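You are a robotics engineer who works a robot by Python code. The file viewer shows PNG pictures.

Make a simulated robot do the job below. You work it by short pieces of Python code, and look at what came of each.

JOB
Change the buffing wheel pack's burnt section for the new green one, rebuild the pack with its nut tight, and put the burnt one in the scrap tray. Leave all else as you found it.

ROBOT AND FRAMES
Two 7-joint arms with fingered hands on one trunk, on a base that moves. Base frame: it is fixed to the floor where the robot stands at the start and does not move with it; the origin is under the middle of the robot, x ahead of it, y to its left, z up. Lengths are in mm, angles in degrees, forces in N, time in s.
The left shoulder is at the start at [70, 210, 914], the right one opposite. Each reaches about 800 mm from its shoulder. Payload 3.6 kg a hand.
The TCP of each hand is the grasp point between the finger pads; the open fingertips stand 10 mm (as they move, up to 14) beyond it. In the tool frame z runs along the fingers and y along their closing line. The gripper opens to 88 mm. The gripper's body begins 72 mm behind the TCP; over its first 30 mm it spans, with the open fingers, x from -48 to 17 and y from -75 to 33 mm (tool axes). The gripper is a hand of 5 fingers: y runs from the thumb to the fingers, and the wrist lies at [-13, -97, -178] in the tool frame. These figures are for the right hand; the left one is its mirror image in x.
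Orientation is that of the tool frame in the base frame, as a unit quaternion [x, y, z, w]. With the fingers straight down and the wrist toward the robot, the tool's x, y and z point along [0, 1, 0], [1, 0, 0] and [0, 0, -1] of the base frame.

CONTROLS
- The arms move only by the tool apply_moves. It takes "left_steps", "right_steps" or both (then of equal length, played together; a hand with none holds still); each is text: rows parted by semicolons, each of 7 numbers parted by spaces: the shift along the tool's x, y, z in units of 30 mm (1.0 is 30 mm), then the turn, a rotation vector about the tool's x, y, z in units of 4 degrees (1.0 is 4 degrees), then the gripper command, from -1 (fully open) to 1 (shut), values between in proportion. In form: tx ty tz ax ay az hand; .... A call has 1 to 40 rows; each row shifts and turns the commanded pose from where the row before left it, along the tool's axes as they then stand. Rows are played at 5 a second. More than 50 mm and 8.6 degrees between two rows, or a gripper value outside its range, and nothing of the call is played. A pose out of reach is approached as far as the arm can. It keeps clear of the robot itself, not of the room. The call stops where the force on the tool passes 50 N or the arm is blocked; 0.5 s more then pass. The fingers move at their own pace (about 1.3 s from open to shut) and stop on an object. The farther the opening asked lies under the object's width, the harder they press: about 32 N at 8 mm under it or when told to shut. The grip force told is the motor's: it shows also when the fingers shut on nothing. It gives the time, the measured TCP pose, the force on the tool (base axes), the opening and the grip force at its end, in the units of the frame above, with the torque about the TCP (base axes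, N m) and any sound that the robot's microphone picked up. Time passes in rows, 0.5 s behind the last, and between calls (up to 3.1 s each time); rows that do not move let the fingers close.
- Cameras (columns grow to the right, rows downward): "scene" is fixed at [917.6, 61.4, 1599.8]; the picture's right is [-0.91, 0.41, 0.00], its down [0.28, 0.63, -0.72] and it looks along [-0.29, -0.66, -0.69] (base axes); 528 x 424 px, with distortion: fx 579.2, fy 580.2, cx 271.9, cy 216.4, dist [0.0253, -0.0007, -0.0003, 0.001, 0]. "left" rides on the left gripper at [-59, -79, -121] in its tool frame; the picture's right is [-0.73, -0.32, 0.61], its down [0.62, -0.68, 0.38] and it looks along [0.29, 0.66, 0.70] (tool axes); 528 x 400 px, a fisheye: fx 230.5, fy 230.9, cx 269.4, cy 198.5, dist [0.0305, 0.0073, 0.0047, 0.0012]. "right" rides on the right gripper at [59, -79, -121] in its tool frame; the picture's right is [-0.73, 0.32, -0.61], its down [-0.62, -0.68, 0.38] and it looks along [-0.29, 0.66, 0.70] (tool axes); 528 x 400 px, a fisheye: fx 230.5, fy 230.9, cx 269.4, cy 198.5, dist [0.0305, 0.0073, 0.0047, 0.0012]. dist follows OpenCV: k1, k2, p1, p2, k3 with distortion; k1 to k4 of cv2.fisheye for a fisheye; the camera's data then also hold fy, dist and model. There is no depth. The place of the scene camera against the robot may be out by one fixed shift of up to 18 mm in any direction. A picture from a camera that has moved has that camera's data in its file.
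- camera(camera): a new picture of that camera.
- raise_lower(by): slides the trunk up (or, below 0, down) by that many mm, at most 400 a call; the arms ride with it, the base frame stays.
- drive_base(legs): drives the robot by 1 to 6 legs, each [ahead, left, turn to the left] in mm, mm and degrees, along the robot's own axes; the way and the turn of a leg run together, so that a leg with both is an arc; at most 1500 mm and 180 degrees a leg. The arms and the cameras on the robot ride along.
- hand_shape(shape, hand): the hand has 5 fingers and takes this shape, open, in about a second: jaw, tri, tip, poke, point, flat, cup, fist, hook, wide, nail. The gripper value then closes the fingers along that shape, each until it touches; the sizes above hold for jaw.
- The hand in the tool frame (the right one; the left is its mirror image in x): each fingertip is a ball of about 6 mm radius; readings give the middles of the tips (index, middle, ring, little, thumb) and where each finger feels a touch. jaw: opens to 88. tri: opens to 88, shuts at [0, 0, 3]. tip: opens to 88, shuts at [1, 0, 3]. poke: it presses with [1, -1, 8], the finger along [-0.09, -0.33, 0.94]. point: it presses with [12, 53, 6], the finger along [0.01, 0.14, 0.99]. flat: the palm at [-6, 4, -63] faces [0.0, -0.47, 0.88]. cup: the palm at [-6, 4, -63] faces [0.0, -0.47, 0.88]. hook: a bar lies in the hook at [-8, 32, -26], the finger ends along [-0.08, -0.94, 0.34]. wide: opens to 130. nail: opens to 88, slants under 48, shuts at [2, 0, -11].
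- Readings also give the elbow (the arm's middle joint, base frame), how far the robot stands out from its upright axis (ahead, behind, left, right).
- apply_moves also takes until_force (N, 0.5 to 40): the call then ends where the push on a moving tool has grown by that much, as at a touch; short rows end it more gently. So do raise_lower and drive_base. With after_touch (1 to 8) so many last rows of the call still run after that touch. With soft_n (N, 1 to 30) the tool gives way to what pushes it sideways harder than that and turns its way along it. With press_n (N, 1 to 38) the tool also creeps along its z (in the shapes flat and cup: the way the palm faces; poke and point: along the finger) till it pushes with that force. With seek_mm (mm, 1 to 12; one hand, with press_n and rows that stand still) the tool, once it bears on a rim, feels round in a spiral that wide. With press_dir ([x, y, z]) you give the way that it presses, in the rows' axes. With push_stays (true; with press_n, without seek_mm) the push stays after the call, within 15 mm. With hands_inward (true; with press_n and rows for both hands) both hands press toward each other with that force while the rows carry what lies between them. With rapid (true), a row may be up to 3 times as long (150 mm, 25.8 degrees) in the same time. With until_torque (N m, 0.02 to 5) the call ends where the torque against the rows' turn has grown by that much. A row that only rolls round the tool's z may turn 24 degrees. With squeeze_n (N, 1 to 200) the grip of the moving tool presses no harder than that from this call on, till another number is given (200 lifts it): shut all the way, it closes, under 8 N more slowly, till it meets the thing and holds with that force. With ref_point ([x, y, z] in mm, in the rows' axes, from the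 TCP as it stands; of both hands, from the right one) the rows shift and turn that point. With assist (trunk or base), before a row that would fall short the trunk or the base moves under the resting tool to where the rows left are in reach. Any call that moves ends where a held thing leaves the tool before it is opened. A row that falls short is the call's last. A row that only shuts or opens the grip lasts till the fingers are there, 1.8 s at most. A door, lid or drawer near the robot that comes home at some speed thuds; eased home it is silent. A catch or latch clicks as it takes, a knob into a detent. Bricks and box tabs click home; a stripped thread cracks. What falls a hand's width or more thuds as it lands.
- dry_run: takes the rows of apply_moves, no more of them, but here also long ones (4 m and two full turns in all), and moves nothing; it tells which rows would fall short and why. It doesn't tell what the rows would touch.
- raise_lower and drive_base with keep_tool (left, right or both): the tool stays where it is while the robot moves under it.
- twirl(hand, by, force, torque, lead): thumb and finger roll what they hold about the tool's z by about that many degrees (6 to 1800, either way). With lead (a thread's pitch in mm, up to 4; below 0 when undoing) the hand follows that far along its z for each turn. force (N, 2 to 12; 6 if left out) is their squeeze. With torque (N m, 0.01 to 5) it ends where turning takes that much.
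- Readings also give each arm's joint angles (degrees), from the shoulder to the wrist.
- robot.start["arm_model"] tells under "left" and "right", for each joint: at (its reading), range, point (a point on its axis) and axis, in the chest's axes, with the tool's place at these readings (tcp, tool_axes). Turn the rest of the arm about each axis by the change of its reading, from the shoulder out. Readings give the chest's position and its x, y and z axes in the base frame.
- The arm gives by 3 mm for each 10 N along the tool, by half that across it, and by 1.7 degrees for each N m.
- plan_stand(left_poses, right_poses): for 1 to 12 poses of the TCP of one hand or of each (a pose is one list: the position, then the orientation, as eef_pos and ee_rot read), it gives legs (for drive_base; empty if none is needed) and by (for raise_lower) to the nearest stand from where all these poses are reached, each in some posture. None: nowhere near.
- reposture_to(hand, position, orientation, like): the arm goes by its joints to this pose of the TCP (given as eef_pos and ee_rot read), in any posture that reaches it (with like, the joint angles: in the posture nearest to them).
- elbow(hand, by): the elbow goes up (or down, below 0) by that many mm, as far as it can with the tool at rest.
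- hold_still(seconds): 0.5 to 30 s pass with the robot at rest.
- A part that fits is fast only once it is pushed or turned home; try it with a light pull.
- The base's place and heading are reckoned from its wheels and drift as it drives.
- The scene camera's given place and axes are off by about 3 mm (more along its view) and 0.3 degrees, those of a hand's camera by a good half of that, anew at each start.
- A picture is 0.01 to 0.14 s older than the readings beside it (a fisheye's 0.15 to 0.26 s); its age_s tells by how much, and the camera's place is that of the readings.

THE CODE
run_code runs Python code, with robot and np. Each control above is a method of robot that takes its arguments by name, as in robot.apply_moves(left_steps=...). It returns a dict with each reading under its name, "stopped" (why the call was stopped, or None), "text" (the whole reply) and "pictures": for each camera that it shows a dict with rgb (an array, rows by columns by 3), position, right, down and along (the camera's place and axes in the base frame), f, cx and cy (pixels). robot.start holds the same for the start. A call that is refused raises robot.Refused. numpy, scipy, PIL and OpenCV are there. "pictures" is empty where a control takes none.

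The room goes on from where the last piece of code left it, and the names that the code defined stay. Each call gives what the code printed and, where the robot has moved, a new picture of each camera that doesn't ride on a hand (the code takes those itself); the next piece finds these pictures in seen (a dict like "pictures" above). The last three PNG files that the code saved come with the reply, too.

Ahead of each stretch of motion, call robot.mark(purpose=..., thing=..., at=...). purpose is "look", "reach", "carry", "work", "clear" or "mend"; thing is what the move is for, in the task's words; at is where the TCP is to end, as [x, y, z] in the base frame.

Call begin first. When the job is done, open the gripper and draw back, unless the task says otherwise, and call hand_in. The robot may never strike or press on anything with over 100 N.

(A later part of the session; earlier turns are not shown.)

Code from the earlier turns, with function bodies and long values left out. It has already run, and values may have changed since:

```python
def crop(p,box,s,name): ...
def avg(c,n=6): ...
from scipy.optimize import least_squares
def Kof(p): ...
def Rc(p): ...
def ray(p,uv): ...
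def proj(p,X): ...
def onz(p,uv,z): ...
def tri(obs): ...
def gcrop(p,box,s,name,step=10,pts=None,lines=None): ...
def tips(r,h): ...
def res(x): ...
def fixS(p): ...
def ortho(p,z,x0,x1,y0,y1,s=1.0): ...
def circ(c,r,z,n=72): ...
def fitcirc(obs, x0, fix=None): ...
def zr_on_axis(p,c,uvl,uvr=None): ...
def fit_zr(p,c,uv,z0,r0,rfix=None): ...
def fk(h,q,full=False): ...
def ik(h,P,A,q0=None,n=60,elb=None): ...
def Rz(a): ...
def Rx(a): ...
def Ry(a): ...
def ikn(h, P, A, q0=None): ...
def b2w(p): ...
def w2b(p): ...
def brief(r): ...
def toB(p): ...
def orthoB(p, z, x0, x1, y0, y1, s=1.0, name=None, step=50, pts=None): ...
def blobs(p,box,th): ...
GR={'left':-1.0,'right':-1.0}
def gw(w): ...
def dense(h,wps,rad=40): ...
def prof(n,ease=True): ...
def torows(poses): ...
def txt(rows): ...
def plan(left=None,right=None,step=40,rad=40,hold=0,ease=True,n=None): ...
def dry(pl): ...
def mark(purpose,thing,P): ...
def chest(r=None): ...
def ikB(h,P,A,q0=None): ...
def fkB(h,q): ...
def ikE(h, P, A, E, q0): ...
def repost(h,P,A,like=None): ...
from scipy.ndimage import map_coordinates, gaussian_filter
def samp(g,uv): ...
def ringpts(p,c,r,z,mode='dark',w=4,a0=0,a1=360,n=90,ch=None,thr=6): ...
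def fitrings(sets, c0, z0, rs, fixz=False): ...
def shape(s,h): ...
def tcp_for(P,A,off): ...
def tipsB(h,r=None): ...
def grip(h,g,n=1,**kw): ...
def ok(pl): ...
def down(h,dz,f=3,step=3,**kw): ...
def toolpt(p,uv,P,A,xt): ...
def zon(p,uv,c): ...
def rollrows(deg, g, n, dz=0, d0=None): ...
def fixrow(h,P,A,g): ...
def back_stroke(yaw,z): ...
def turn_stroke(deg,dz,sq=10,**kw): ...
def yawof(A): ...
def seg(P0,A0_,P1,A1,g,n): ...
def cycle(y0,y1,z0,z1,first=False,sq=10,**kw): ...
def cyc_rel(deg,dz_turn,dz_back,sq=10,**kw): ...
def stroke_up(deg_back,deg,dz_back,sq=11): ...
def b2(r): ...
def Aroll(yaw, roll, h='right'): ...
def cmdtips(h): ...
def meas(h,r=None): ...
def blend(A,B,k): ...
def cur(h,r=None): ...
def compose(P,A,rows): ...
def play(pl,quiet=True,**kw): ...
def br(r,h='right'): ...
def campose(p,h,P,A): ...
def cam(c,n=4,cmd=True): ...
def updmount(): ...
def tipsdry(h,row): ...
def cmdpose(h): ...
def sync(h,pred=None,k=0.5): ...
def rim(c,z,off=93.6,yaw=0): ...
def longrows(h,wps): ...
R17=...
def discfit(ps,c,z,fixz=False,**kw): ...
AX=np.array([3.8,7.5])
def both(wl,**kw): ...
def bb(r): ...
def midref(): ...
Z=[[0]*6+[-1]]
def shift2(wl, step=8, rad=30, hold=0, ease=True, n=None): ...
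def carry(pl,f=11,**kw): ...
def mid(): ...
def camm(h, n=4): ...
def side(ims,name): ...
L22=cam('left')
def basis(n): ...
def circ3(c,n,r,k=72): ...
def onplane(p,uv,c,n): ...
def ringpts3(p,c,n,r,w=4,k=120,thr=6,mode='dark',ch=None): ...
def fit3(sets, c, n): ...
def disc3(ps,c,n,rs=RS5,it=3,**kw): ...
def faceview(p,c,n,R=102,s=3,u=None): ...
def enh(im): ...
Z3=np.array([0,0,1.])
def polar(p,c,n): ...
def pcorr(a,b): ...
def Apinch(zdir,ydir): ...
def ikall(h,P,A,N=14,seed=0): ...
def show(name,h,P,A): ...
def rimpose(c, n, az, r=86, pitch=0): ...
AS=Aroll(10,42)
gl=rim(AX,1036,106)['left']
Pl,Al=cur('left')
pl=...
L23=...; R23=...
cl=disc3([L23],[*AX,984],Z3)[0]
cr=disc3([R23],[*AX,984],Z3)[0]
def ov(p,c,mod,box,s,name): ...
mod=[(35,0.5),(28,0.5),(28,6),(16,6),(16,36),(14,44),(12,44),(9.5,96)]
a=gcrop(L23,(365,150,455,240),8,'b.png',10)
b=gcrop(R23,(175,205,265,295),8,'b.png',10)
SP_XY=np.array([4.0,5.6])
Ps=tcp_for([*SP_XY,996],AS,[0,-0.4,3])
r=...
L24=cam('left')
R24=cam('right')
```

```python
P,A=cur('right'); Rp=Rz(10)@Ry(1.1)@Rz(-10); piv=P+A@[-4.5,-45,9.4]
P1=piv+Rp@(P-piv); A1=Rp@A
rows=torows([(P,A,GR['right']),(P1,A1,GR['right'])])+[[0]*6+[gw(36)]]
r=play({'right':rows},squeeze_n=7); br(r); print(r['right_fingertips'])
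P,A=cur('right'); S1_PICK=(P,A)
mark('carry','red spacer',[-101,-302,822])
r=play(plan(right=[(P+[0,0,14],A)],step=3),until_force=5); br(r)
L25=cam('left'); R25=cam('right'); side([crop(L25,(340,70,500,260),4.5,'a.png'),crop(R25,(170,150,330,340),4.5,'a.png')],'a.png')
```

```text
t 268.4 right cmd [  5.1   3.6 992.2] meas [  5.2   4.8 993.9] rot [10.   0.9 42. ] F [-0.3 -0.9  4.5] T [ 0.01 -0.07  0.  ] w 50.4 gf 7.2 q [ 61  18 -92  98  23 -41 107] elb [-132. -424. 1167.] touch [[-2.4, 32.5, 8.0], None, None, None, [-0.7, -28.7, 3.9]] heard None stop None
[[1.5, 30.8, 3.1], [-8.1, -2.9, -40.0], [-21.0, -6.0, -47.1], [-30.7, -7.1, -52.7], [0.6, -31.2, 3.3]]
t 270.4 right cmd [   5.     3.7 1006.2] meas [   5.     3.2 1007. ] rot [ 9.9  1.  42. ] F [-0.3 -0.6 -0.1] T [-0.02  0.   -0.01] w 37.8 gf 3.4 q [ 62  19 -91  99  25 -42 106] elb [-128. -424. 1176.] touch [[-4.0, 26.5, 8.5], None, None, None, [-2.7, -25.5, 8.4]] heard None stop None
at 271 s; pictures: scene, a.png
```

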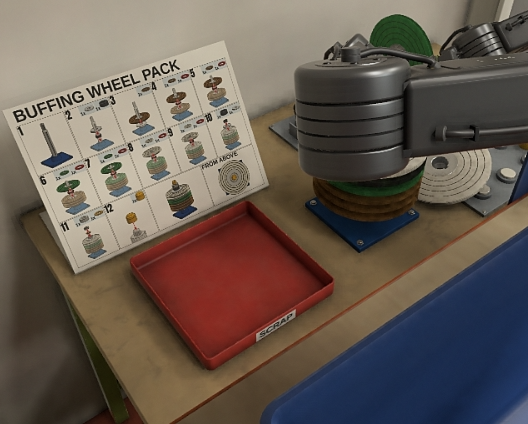

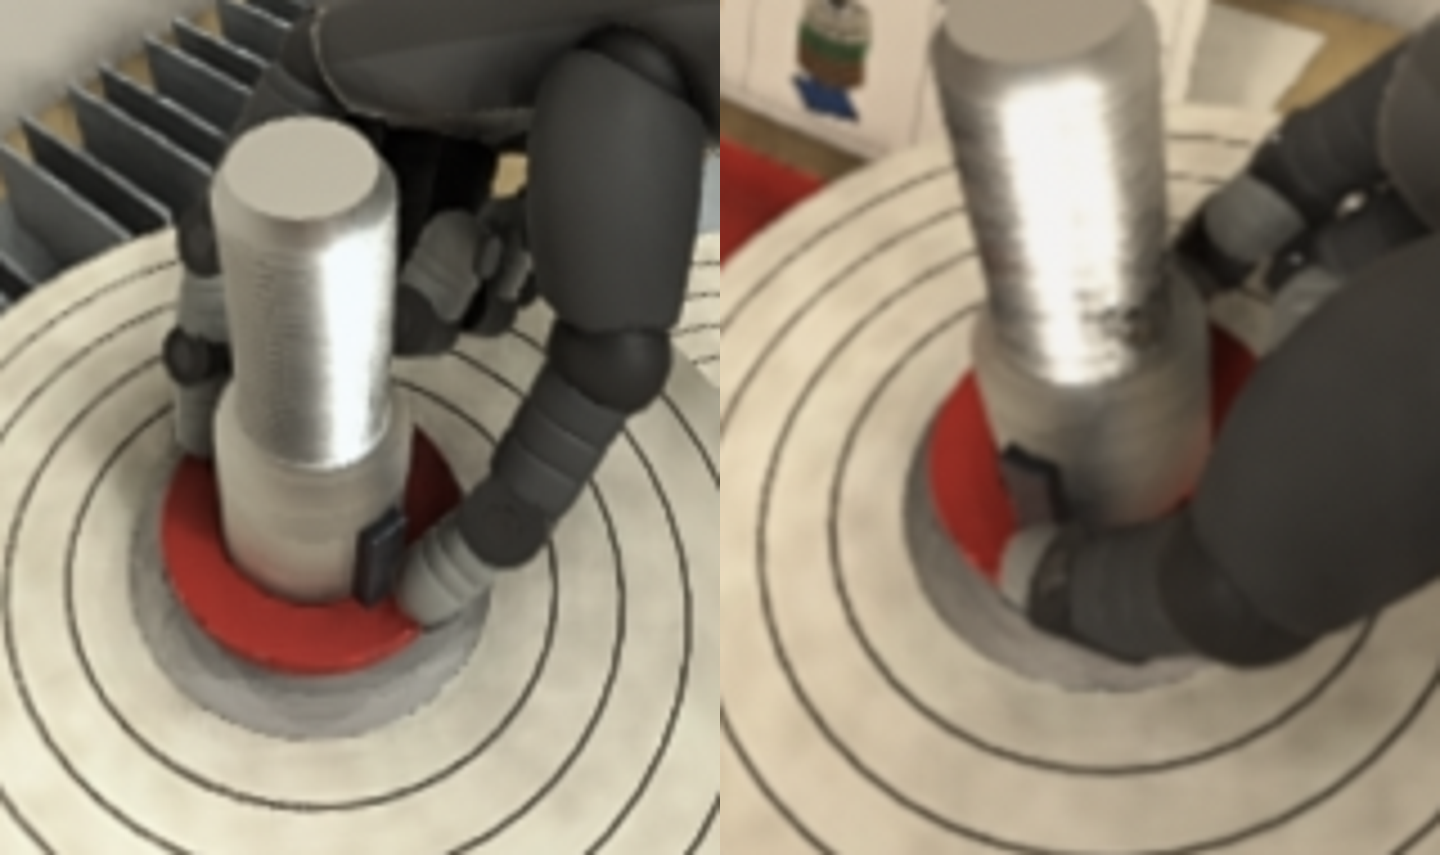

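```python
mark('mend','red spacer',S1_PICK[0])
r=grip('right',gw(62))
P,A=S1_PICK
r=play(plan(right=[(P+[0,0,-0.3],A)],step=5)); br(r)
r=grip('right',gw(40),squeeze_n=2.5); br(r); print(r['right_fingertips'])
```

```text
t 272.7 right cmd [  5.1   3.5 991.8] meas [  5.1   3.3 992.5] rot [10.   0.8 42.1] F [ 0.2 -1.2  2.9] T [ 0.03 -0.06 -0.01] w 64.8 gf 0.2 q [ 60  18 -91  98  23 -41 106] elb [-137. -423. 1167.] touch [[-3.9, 40.0, 8.3], None, None, None, [-5.0, -40.8, 9.3]] heard None stop None
t 273.6 right cmd [  4.9   3.8 991.9] meas [  5.2   3.4 992.6] rot [ 9.9  0.6 42.1] F [0.4 0.  3.4] T [ 0.03 -0.09  0.  ] w 53.7 gf 3.0 q [ 60  18 -91  98  23 -41 106] elb [-135. -424. 1167.] touch [[-3.9, 32.2, 8.3], None, None, None, [-1.2, -31.8, 6.2]] heard None stop None
[[0.6, 30.5, 4.3], [-8.5, -2.9, -45.4], [-21.1, -6.4, -50.8], [-30.4, -6.8, -55.9], [1.3, -31.3, 2.6]]
at 274 s; pictures: scene
```

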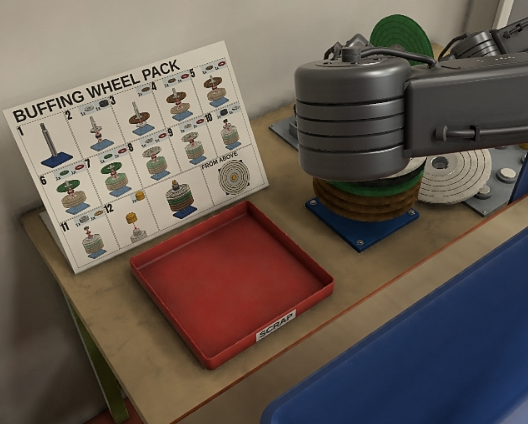

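```python
P,A=cur('right')
mark('carry','red spacer',P+[0,0,41])
r=play(plan(right=[(P+[0,0,41],A)],step=12)); br(r); print(r['right_fingertips'])
L26=cam('left'); R26=cam('right'); side([crop(L26,(340,50,500,260),4.2,'a.png'),crop(R26,(170,150,330,360),4.2,'a.png')],'a.png')
```

```text
t 275.0 right cmd [   5.     3.3 1007.8] meas [   4.9    2.9 1008.3] rot [10.   0.9 42. ] F [-1.  -0.3 -0.9] T [ 0.03  0.   -0.03] w 37.9 gf 2.9 q [ 62  19 -90 100  25 -43 106] elb [-131. -422. 1172.] touch [None, None, None, None, [0.9, -19.9, 3.5]] heard None stop stopped in row 5 (right hand): the held thing left the tool; the commanded pose is now the measured one
[[-0.4, 21.8, 3.8], [-8.2, -3.6, -40.8], [-21.0, -6.1, -48.2], [-30.5, -6.7, -52.7], [-0.6, -25.7, 2.7]]
at 275 s; pictures: scene, a.png
```

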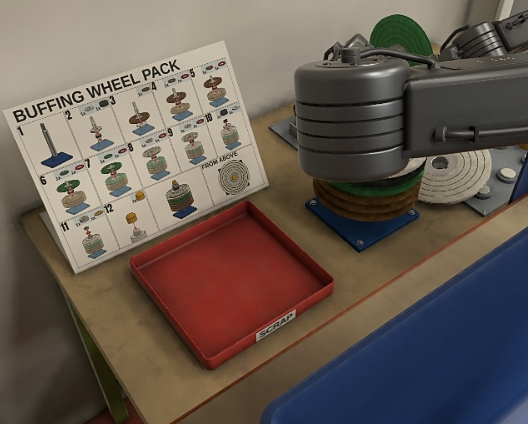

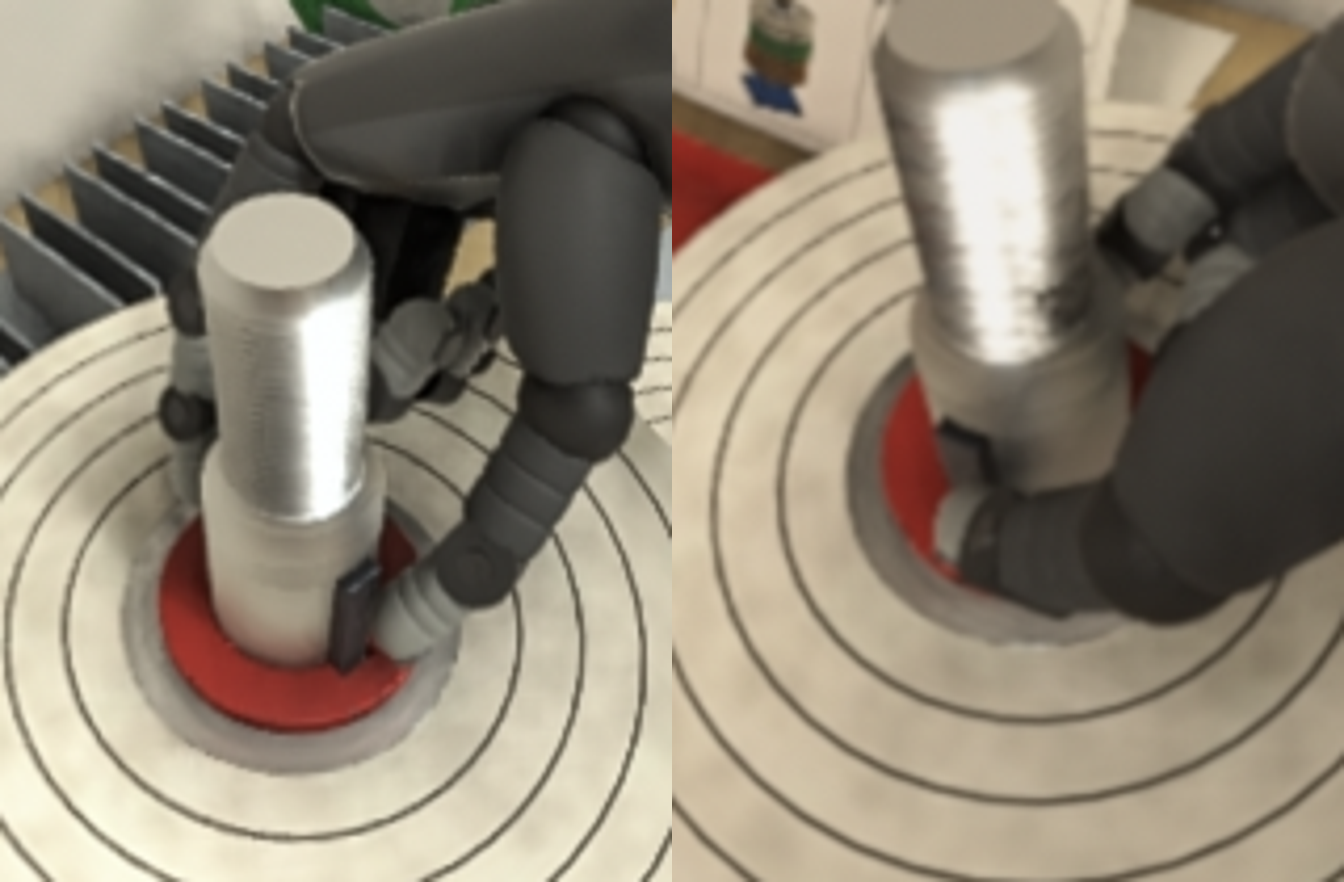

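```python
mark('mend','red spacer',S1_PICK[0])
r=grip('right',gw(63))
P,A=S1_PICK
r=play(plan(right=[(P,A)],step=6)); br(r)
r=grip('right',gw(35),squeeze_n=7); br(r); print(r['right_fingertips'])
mark('carry','red spacer',P+[0,0,44])
r=play(plan(right=[(P+[0,0,14],A)],step=3)); br(r); print(r['right_fingertips'])
if r['stopped'] is None and r.get('right_touch') and r['right_touch'][0] and r['right_touch'][4]:
    r=play(plan(right=[(P+[0,0,44],A)],step=5)); br(r); print(r['right_fingertips'])
L26=cam('left'); R26=cam('right'); side([crop(L26,(340,50,500,260),4.2,'a.png'),crop(R26,(170,150,330,360),4.2,'a.png')],'a.png')
```

```text
t 277.5 right cmd [  5.2   3.6 992.2] meas [  3.7   3.2 993. ] rot [ 9.9  0.8 42. ] F [ 0.5 -0.2  3.2] T [-0.02 -0.07 -0.04] w 64.2 gf 0.1 q [ 60  18 -91  98  23 -41 106] elb [-135. -422. 1164.] touch [[-4.4, 41.6, 8.9], None, None, None, [-3.3, -42.0, 9.7]] heard None stop None
t 278.4 right cmd [  5.4   3.6 992.2] meas [  4.2   3.5 993. ] rot [ 9.9  0.6 42.1] F [ 0.2 -0.5  3.5] T [ 0.04 -0.07 -0.04] w 47.9 gf 6.4 q [ 60  18 -91  98  23 -41 106] elb [-135. -422. 1164.] touch [[-2.5, 30.0, 7.2], None, None, None, [0.1, -28.0, 3.8]] heard None stop None
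[[0.6, 29.4, 2.7], [-8.1, -3.0, -39.3], [-21.0, -6.3, -48.4], [-31.0, -6.8, -52.8], [1.3, -30.3, 3.0]]
t 280.4 right cmd [   5.1    3.6 1006. ] meas [   3.7    3.7 1004.9] rot [ 9.9  0.9 42. ] F [ 0.5 -1.2 -1.4] T [ 0.02 -0.02 -0.02] w 39.4 gf 3.1 q [ 61  19 -90 100  25 -43 105] elb [-133. -425. 1168.] touch [[-4.6, 27.4, 9.4], None, None, None, [-3.8, -29.4, 9.0]] heard None stop None
[[-0.6, 25.4, 3.1], [-7.7, -3.2, -46.0], [-20.4, -4.7, -51.9], [-30.5, -6.4, -56.2], [0.1, -26.0, 2.7]]
t 282.6 right cmd [   4.9    3.6 1036.2] meas [   3.2    2.4 1036.3] rot [ 9.9  0.9 42. ] F [-0.6  0.8  0. ] T [0.   0.01 0.  ] w 39.3 gf 3.0 q [ 65  20 -90 103  28 -46 106] elb [-124. -428. 1186.] touch [[-3.5, 26.8, 9.6], None, None, None, [-3.8, -28.5, 9.4]] heard None stop None
[[-0.6, 25.4, 3.1], [-7.7, -3.2, -46.0], [-20.4, -4.7, -51.9], [-30.5, -6.4, -56.2], [1.1, -25.7, 2.9]]
at 283 s; pictures: scene, a.png
```

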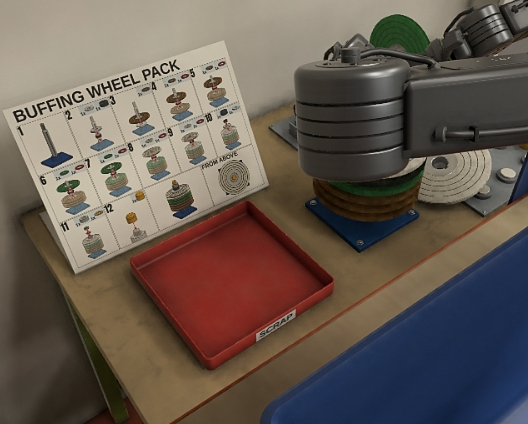

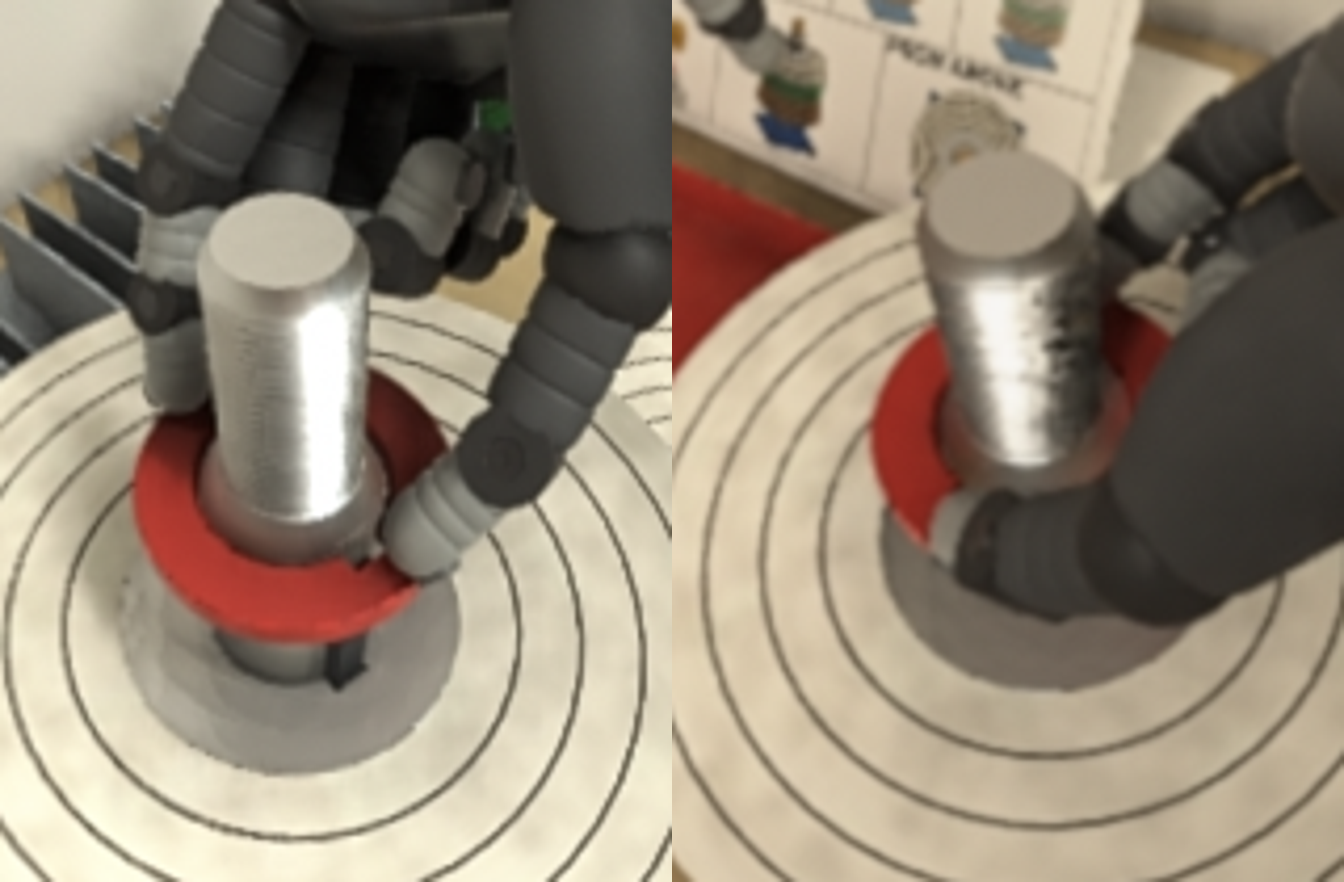

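```python
def about(P,A,piv,R): return np.array(piv)+R@(P-np.array(piv)),R@A
P,A=cur('right'); ax3=np.array([3.7,7.3,1025])
P1,A1=about(P,A,ax3,Rz(-16))
r=play(plan(right=[(P1,A1)],step=16))
r=down('right',4.5,f=1.5,step=1.5); br(r)
r=grip('right',gw(66)); br(r)
L27=cam('left'); R27=cam('right'); side([gcrop(L27,(355,115,465,225),6,'a.png',10),gcrop(R27,(200,205,310,315),6,'a.png',10)],'a.png')
```

```text
t 288.6 right cmd [   3.7    3.6 1033.8] meas [   3.8    2.  1033.2] rot [-5.8  1.3 41.8] F [ 0.7 -0.6  0. ] T [-0.01  0.    0.  ] w 39.6 gf 2.7 q [ 58  16 -86 106  15 -64 119] elb [-139. -408. 1157.] touch [[-3.9, 27.2, 9.4], None, None, None, [-3.5, -27.6, 9.0]] heard None stop stopped in row 3 (right hand): the force on the tool changed by as much as was asked; the commanded pose now lies on the row's line, as far along as the tool got
t 289.8 right cmd [   3.4    3.5 1033.9] meas [   3.6    3.2 1033.5] rot [-5.8  1.3 41.8] F [0.  0.3 0.3] T [-0.03  0.02 -0.02] w 67.0 gf 0.0 q [ 58  16 -86 106  15 -64 119] elb [-139. -408. 1157.] touch None heard None stop None
at 290 s; pictures: scene, a.png
```

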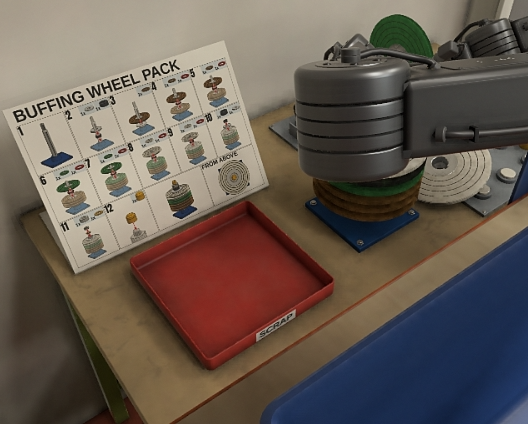

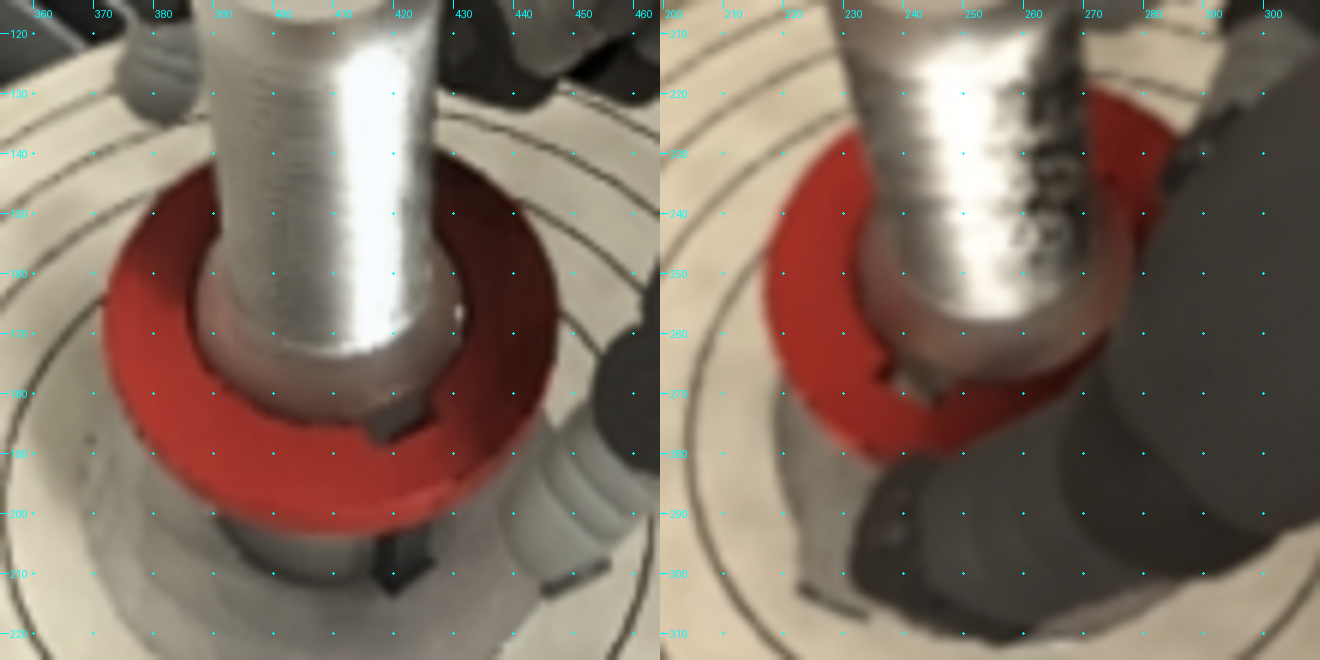

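```python
def shiftcam(p,d): q=dict(p); q['position']=p['position']+np.array(d,float); return q
AX=np.array([3.7,7.3])
def fixcam(p,z,c=None):
    c=AX if c is None else c
    cc,n,e,k=disc3([p],[*c,z],Z3); return shiftcam(p,np.array([*c,z])-cc),np.array([*c,z])-cc
Lc,dl=fixcam(L27,984.2); Rc_,dr=fixcam(R27,984.2); print(dl,dr)
RED=[1,-0.5,-0.5]
def redfit(ps,c,n,r=27.6):
    for i in range(3):
        sets=[(p,r,ringpts3(p,c,n,r,w=4 if i==0 else 2.5,mode='down',ch=RED,thr=8)) for p in ps]+[(p,16.5,ringpts3(p,c,n,16.5,w=2.5,mode='up',ch=RED,thr=8)) for p in ps]
        c,n,e,k=fit3(sets,c,n)
    return c,n,e,k
c,n,e,k=redfit([Lc,Rc_],[*AX,1023],Z3); print(c,n,e,k); print(redfit([Lc],[*AX,1023],Z3))
side([gcrop(p,b,6,'a.png',0,lines=[proj(p,circ3(c,n,rr)) for rr in (27.6,16.4)]) for p,b in ((Lc,(355,115,465,225)),(Rc_,(200,205,310,315)))],'a.png')
```

```text
[-0.22  0.7  -0.27] [ 0.1  -1.77 -0.55]
[   3.01    7.62 1024.26] [-0.11  0.04  0.99] 0.26434837444635484 188
(array([  -3.14,   13.39, 1043.55]), array([-0.15,  0.52,  0.84]), np.float64(0.16781274610376862), 94)
at 290 s; pictures: a.png
```

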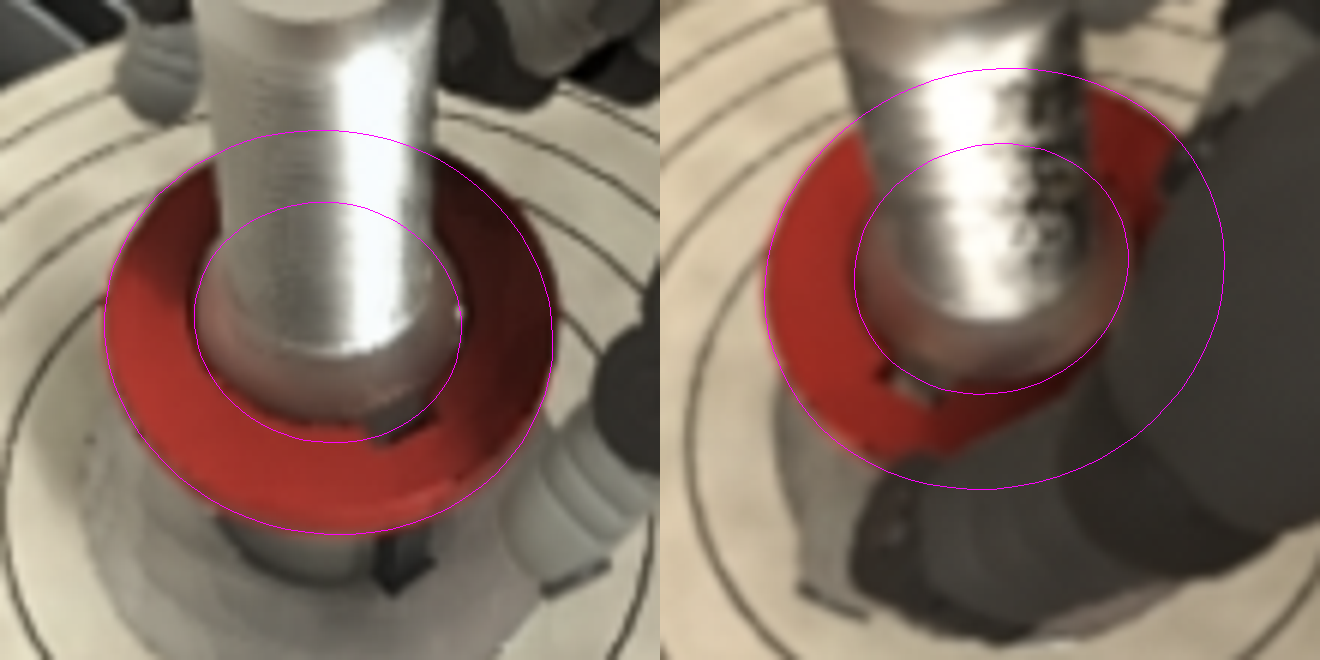

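```python
def silh(p,c,n,r,t,k=120):
    # outer silhouette of a disc with top centre c, thickness t, and where along it to look for the edge
    u,v,n=basis(n); a=np.linspace(0,2*np.pi,k,endpoint=False)[:,None]; e=np.cos(a)*u+np.sin(a)*v
    near=((p['position']-(c+r*e))*e).sum(1)>0
    return e,near
def edgepts(p,X0,dirs,w,ch,sign,thr):
    g=gaussian_filter(p['rgb'].astype(float)@np.array(ch,float) if not callable(ch) else ch(p['rgb'].astype(float)),0.5); t=np.linspace(-w,w,31)[:,None]; out=[]
    for j,(x,e) in enumerate(zip(X0,dirs)):
        uv=proj(p,x+t*e)
        if uv.min()<2 or uv[:,0].max()>p['rgb'].shape[1]-3 or uv[:,1].max()>p['rgb'].shape[0]-3: continue
        s_=samp(g,uv)*sign
        if s_[:4].mean()-s_[-4:].mean()<thr: continue
        m=(s_[:4].mean()+s_[-4:].mean())/2; i=np.where((s_[:-1]>=m)&(s_[1:]<m))[0]
        if len(i)!=1: continue
        i=i[0]; f=(s_[i]-m)/(s_[i]-s_[i+1]); out.append((j,uv[i]*(1-f)+uv[i+1]*f))
    return out
def redness(im): 
    im=gaussian_filter(im,(0.4,0.4,0)); return 100*(im[...,0]-im[...,1])/(im[...,0]+im[...,1]+25)
def ringsolid(ps,c,n,r=28,t=5.5,rb=16.4,ch=redness,thr=18,fixn=False,it=4):
    c=np.array(c,float); n=np.array(n,float); n0=n.copy()
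    for i in range(it):
        sets=[]
        for p in ps:
            e,near=silh(p,c,n,r,t); dz=np.where(near,-t+0.5,-0.5)
            for j,uv in edgepts(p,c+r*e+dz[:,None]*n,e,4 if i==0 else 2.5,ch,1,thr): sets.append((p,r,dz[j],uv))
            vis=((p['position']-(c+rb*e))*e).sum(1)>0
            for j,uv in edgepts(p,(c+rb*e)[vis],e[vis],3 if i==0 else 2,ch,-1,thr): sets.append((p,rb,0,uv))
        O=np.array([s_[0]['position'] for s_ in sets]); Dd=np.array([ray(s_[0],s_[3]) for s_ in sets]); rr=np.array([s_[1] for s_ in sets]); dz=np.array([s_[2] for s_ in sets])
        u,v,n=basis(n)
        def f(x):
            nn=n+x[3]*u/30+x[4]*v/30; nn/=np.linalg.norm(nn); cc=x[:3]+dz[:,None]*nn
            X=O+Dd*(((cc-O)@nn)/(Dd@nn))[:,None]
            return np.r_[np.linalg.norm(X-cc,axis=1)-rr,(30*(nn-n0)*(30 if fixn else 0.02))]
        s=least_squares(f,[*c,0,0],loss='cauchy',f_scale=0.4); c=s.x[:3]; n=n+s.x[3]*u/30+s.x[4]*v/30; n/=np.linalg.norm(n)
    return c,n,np.median(abs(s.fun)).round(2),len(sets)
for rr in (27.5,28): print(ringsolid([Lc,Rc_],[*AX,1024],Z3,r=rr))
c,n,e,k=ringsolid([Lc,Rc_],[*AX,1024],Z3)
side([gcrop(p,b,6,'a.png',0,lines=[proj(p,circ3(c-dz*n,n,rr)) for rr,dz in ((28,0.5),(28,5),(16.4,0))]) for p,b in ((Lc,(355,115,465,225)),(Rc_,(200,205,310,315)))],'a.png')
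```

```text
(array([   3.26,    7.01, 1025.9 ]), array([-0.02,  0.04,  1.  ]), np.float64(0.18), 211)
(array([   3.64,    6.63, 1025.04]), array([0.  , 0.02, 1.  ]), np.float64(0.17), 212)
at 290 s; pictures: a.png
```

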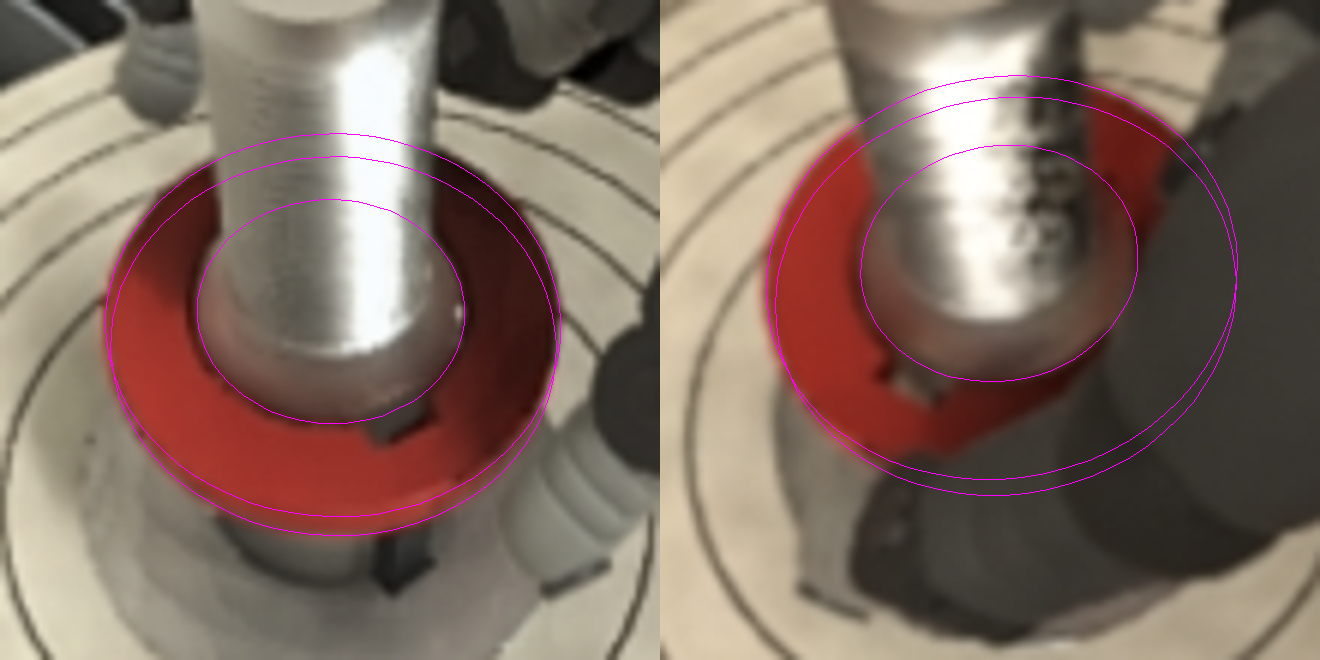

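```python
AS2=Aroll(-6,42)
Pg=tcp_for([3.6,6.9,1022.0],AS2,[0.3,-0.4,3])
mark('reach','red spacer',Pg)
r=play(plan(right=[(Pg,AS2)],step=5))
r=grip('right',gw(36),squeeze_n=7); br(r); print(r['right_fingertips'])
P,A=cur('right'); S1_GRIP=(P,A)
mark('carry','red spacer',[61,-461,831])
r=play(plan(right=[(P+[0,0,14],A)],step=5),until_force=4); br(r)
L28=cam('left'); R28=cam('right'); side([gcrop(L28,(355,100,465,210),6,'a.png',10),gcrop(R28,(200,185,310,295),6,'a.png',10)],'a.png')
Lc,dl=fixcam(L28,984.2); Rc_,dr=fixcam(R28,984.2); print(dl,dr,ringsolid([Lc,Rc_],[*AX,1039],Z3))
print('nut',tri([(L22,(419.3,109.7))]+[(R17,(369.5,338))]))
```

```text
t 292.6 right cmd [   3.7    4.6 1024.2] meas [   3.3    5.2 1023.9] rot [-5.8  0.2 42. ] F [ 0.9 -0.2 -0. ] T [ 0.02 -0.    0.  ] w 53.4 gf 7.2 q [ 57  15 -86 105  12 -63 120] elb [-142. -405. 1149.] touch [[-0.1, 27.6, 2.5], None, None, None, [0.4, -28.8, 3.3]] heard None stop None
[[0.0, 30.6, 3.4], [-8.2, -3.3, -46.4], [-20.1, -6.4, -50.5], [-30.3, -6.9, -55.8], [-0.4, -32.9, 2.4]]
t 293.9 right cmd [   3.6    4.7 1038.2] meas [   3.3    5.  1038.4] rot [-5.8  0.2 42. ] F [ 1.1 -0.5 -0.1] T [0.   0.01 0.02] w 50.2 gf 6.6 q [ 58  16 -85 106  14 -64 119] elb [-139. -407. 1156.] touch [[-0.4, 26.4, 2.8], None, None, None, [0.6, -28.7, 2.2]] heard None stop None
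[-0.19  0.69 -0.39] [ 0.99 -1.28  0.  ] (array([   2.59,    6.25, 1039.8 ]), array([-0.01,  0.02,  1.  ]), np.float64(0.27), 207)
nut (array([  60.3, -462.6,  827.8]), [[-0.1, 1.8], [1.3, -0.4]])
at 294 s; pictures: scene, a.png
```

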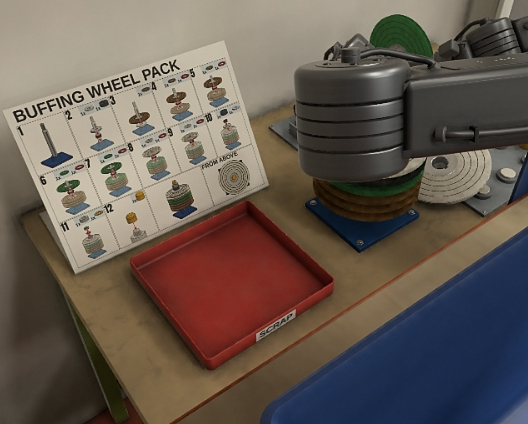

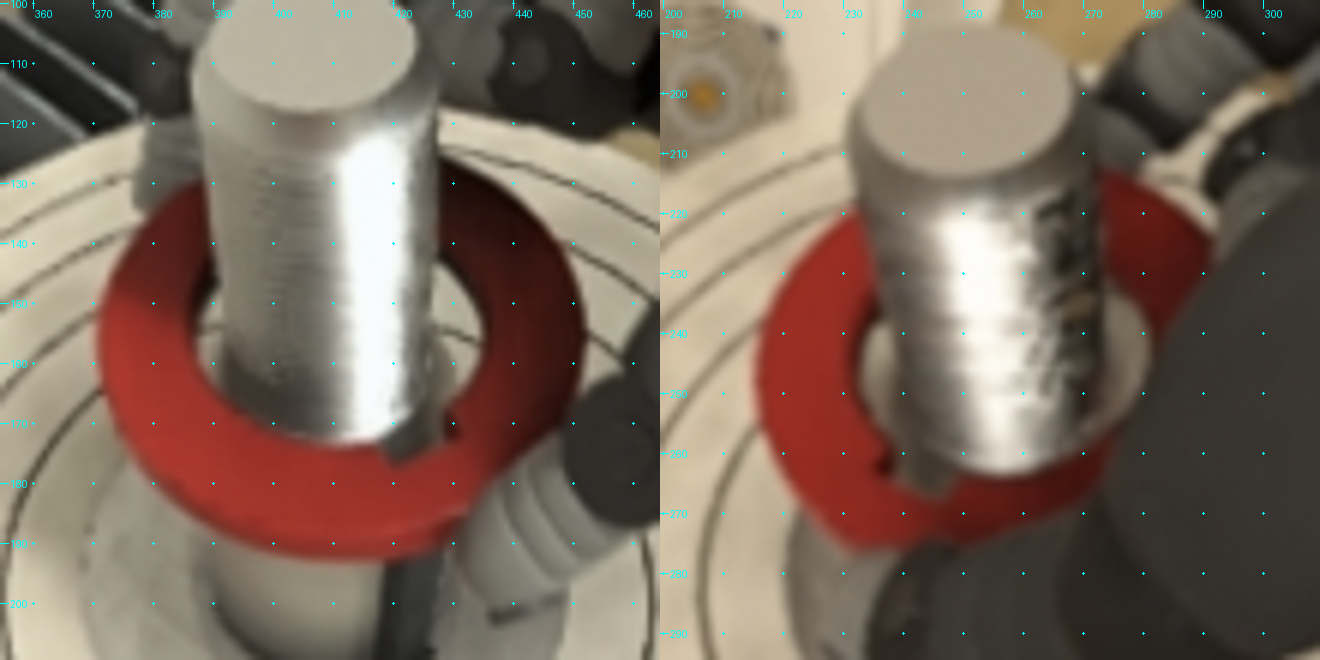

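```python
P,A=cur('right'); S1_OFF=np.array([-1.0,1.5,1.6])
tg=np.array([60.5,-461.5])-S1_OFF[:2]
pl=plan(right=[([*P[:2],1108],A),([15,-200,1090],A),([*tg,930],A),([*tg,842],A)],rad=60,step=30)
f,L=dense('right',[([*P[:2],1108],A),([15,-200,1090],A),([*tg,930],A),([*tg,842],A)],60)
r=play(plan(right=[([*P[:2],1100],A)],step=14),until_force=5)
pl=plan(right=[([8,-60,1106],A),([20,-220,1070],A),([*tg,930],A),([*tg,842],A)],rad=60,step=32)
if r['stopped'] is None and ok(pl):
    r=play(pl); br(r)
    R29=cam('right'); P,A=cur('right')
    gcrop(R29,(180,170,330,320),6,'a.png',0,lines=[proj(R29,circ((60.5,-461.5),26,z)) for z in (806,826)]+[proj(R29,circ(P+S1_OFF,28,P[2]+1.1))])
```

```text
t 305.2 right cmd [  61.5 -463.1  842. ] meas [  62.5 -462.6  841. ] rot [-6.1  0.1 41.8] F [ 0.1 -0.5 -0.1] T [-0.01 -0.01 -0.02] w 50.1 gf 7.0 q [  62   53 -122   64   49   25   89] elb [-222. -584. 1203.] touch [[-0.3, 25.9, 2.7], None, None, None, [0.4, -29.2, 2.1]] heard None stop None
at 305 s; pictures: scene, a.png
```

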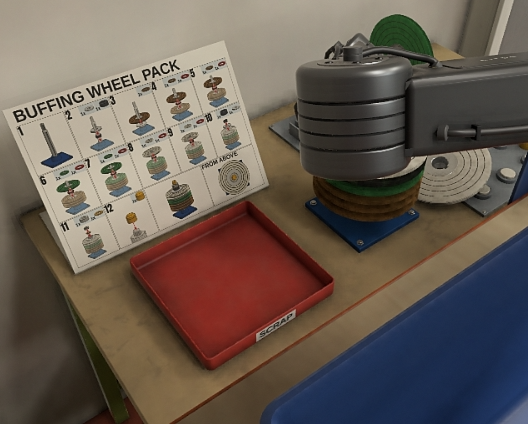

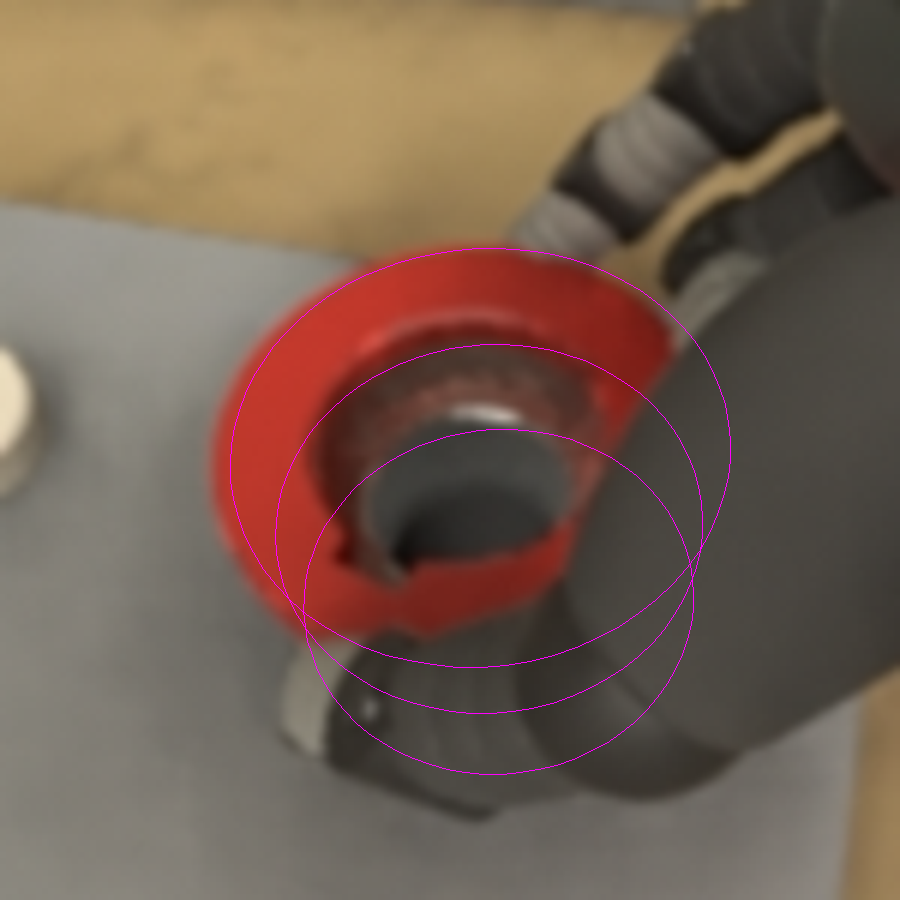

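```python
P,A=cur('right')
r=play(plan(right=[(P+[1.5,0,-6],A)],step=4))
r=down('right',9,f=1.8,step=1.5); br(r)
S1_POSE=cur('right'); P,A=S1_POSE
mark('clear','red spacer',P+[0,0,80])
r=grip('right',gw(70)); R30=cam('right'); S1_REF=R30
g=rim(AX,1010,103)
pl=plan(right=[(P+[0,0,70],A),([25,-260,1010],Aroll(0,20)),(*g['right'],-1)],left=[(*g['left'],-1)],rad=60)
if ok(pl):
    mark('reach','white section',rim(AX,977)['right'][0])
    r=play(pl); bb(r)
    R31=cam('right'); L31=cam('left'); side([gcrop(R30,(180,170,330,320),4,'a.png',0),crop(R31,(0,0,528,400),1.5,'a.png')],'a.png')
    print([disc3([p],[*AX,984],Z3)[0] for p in (L31,R31)])
```

```text
t 310.0 right cmd [  62.9 -463.5  831.2] meas [  63.4 -463.2  830.9] rot [-6.1  0.1 41.8] F [0.4 0.2 1.5] T [ 0.01 -0.06  0.01] w 49.7 gf 7.0 q [  60   51 -122   60   49   27   89] elb [-216. -576. 1195.] touch [[0.7, 25.9, 2.7], None, None, None, [0.9, -29.6, 1.4]] heard None stop stopped in row 6 (right hand): the force on the tool changed by as much as was asked; the commanded pose now lies on the row's line, as far along as the tool got
t 315.7 left cmd [   4.3  111.  1010.8] meas [   4.7  110.1 1011.7] rot [-0.  -0.1 -9.8] F [ 0.5 -0.1  0.3] T [-0.02  0.04  0.01] w 77.3 gf 0.2 q [  96   70 -123  121   39  -41   80] elb [-275.  346. 1312.] touch None heard None stop None
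t 315.7 right cmd [   4.   -95.9 1011.6] meas [   2.5  -94.7 1011.6] rot [-0.3  0.1 10.2] F [0.1 0.4 0.5] T [-0.01  0.04 -0.02] w 76.7 gf 0.0 q [  79   19 -102  110   35  -76  107] elb [-105. -424. 1249.] touch None heard None stop None
   tips L [[-1.0, 49.2, 2.3], [-0.3, -50.2, 0.9]] R [[0.6, 49.4, 2.2], [0.6, -51.7, 1.0]]
[array([  3.72,   6.88, 983.71]), array([  2.57,   7.41, 983.17])]
at 316 s; pictures: scene, a.png
```

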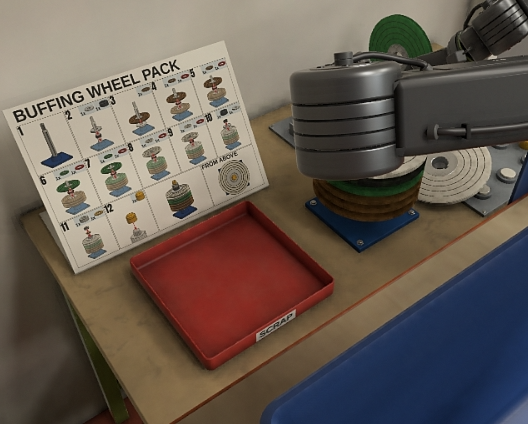

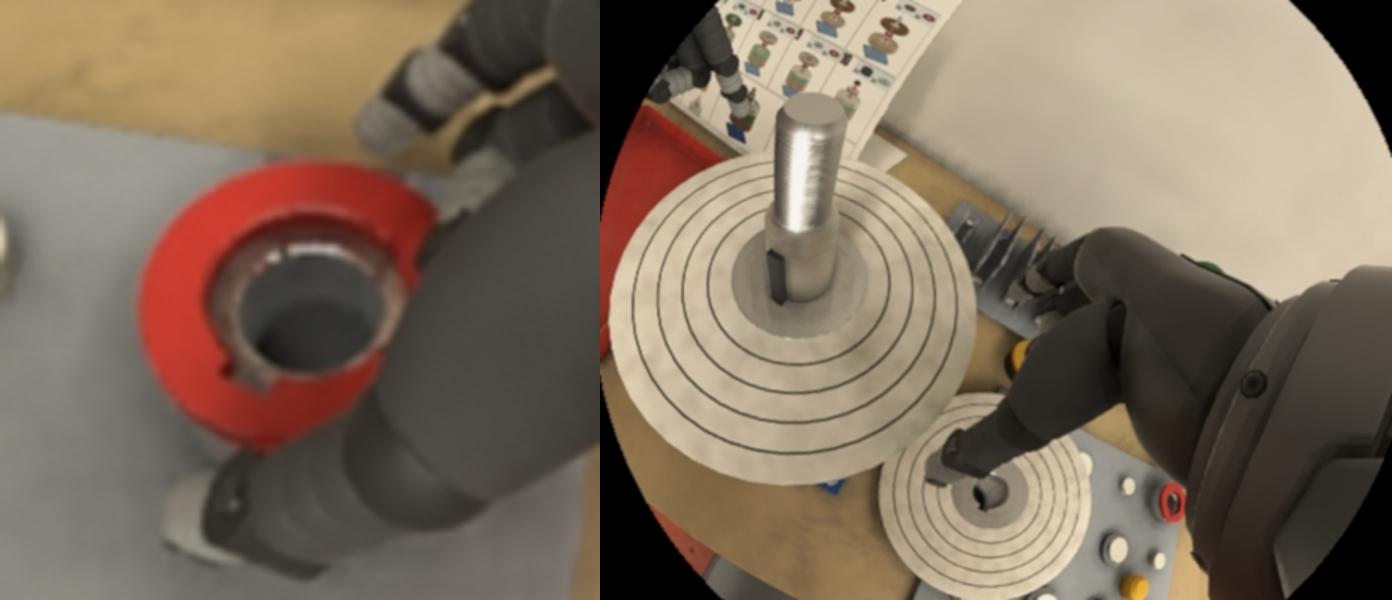

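```python
def lift2(ztop,dz,f=10):
    zt=ztop-7.5
    r=play(both([rim(AX,zt+7,100),rim(AX,zt,97),rim(AX,zt,92.5)],step=10,rad=6))
    r=carry({'left':Z*7,'right':Z*7},f); bb(r)
    r=carry(shift2([(0,0,dz)],step=6),f); bb(r)
    return r
mark('reach','white section',rim(AX,976.5)['right'][0])
zt=984-7.5
r=play(both([rim(AX,zt+7,100),rim(AX,zt,97),rim(AX,zt,92.5)],step=10,rad=6))
r=carry({'left':Z*8,'right':Z*8},10); bb(r)
mark('work','white section',rim(AX,zt+53)['right'][0])
r=carry(shift2([(0,0,53)],step=6),10); bb(r)
L32=camm('left',2); R32=camm('right',2); print([disc3([p],[*AX,1037],Z3) for p in (L32,R32)])
side([crop(L32,(198,0,528,400),2.2,'b.png'),crop(R32,(0,0,330,400),2.2,'b.png')],'b.png')
```

```text
t 320.4 left cmd [  3.5  95.7 977.3] meas [  3.3  97.2 978. ] rot [ 0.2  0.2 -9.7] F [-0.5  7.8  0.4] T [-0.04  0.09 -0.05] w 74.5 gf 0.0 q [  89   66 -122  119   31  -41   87] elb [-258.  338. 1293.] touch [[-4.8, 45.5, -4.8], None, None, None, [-2.8, -46.9, 0.1]] heard None stop None
t 320.4 right cmd [  3.8 -81.3 978.4] meas [  6.9 -84.  978.5] rot [-0.4 -0.1  9.7] F [ 0.8 -8.1  0.4] T [ 0.04 -0.13 -0.2 ] w 77.2 gf 0.2 q [  79   15 -108  105   33  -72  111] elb [ -99. -405. 1245.] touch [[3.4, 42.3, -2.2], None, None, None, [1.6, -49.1, 0.5]] heard None stop None
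   tips L [[-0.2, 50.3, 1.4], [0.5, -48.6, 0.9]] R [[-0.9, 45.1, 2.8], [-2.2, -50.6, 0.3]]
t 323.6 left cmd [   3.6   96.1 1030.3] meas [   5.5   99.4 1028.3] rot [ 0.4 -0.  -9.8] F [ 2.5  9.5 -2.6] T [-0.01 -0.03  0.11] w 71.3 gf 0.1 q [  97   70 -120  124   42  -46   79] elb [-273.  344. 1312.] touch [[-3.8, 42.8, 0.5], None, None, None, [-1.8, -47.1, 0.6]] heard None stop None
t 323.6 right cmd [   4.   -82.2 1031.1] meas [   6.4  -84.2 1030.3] rot [-0.5 -0.   9.8] F [  2.2 -11.9  -1.7] T [-0.02  0.04 -0.2 ] w 74.9 gf 0.2 q [  83   17 -103  110   40  -77  108] elb [ -96. -413. 1270.] touch [[3.5, 43.8, 0.7], None, None, None, [2.2, -47.6, 2.5]] heard None stop None
   tips L [[-0.2, 45.4, 2.7], [1.9, -48.9, 0.6]] R [[1.1, 44.2, 2.7], [-1.9, -49.1, -0.4]]
[(array([   1.23,    5.67, 1035.66]), array([-0.01,  0.  ,  1.  ]), np.float64(0.17003510104322572), 449), (array([  -1.31,    9.42, 1035.21]), array([-0.01, -0.01,  1.  ]), np.float64(0.167861115364893), 459)]
at 324 s; pictures: scene, b.png
```

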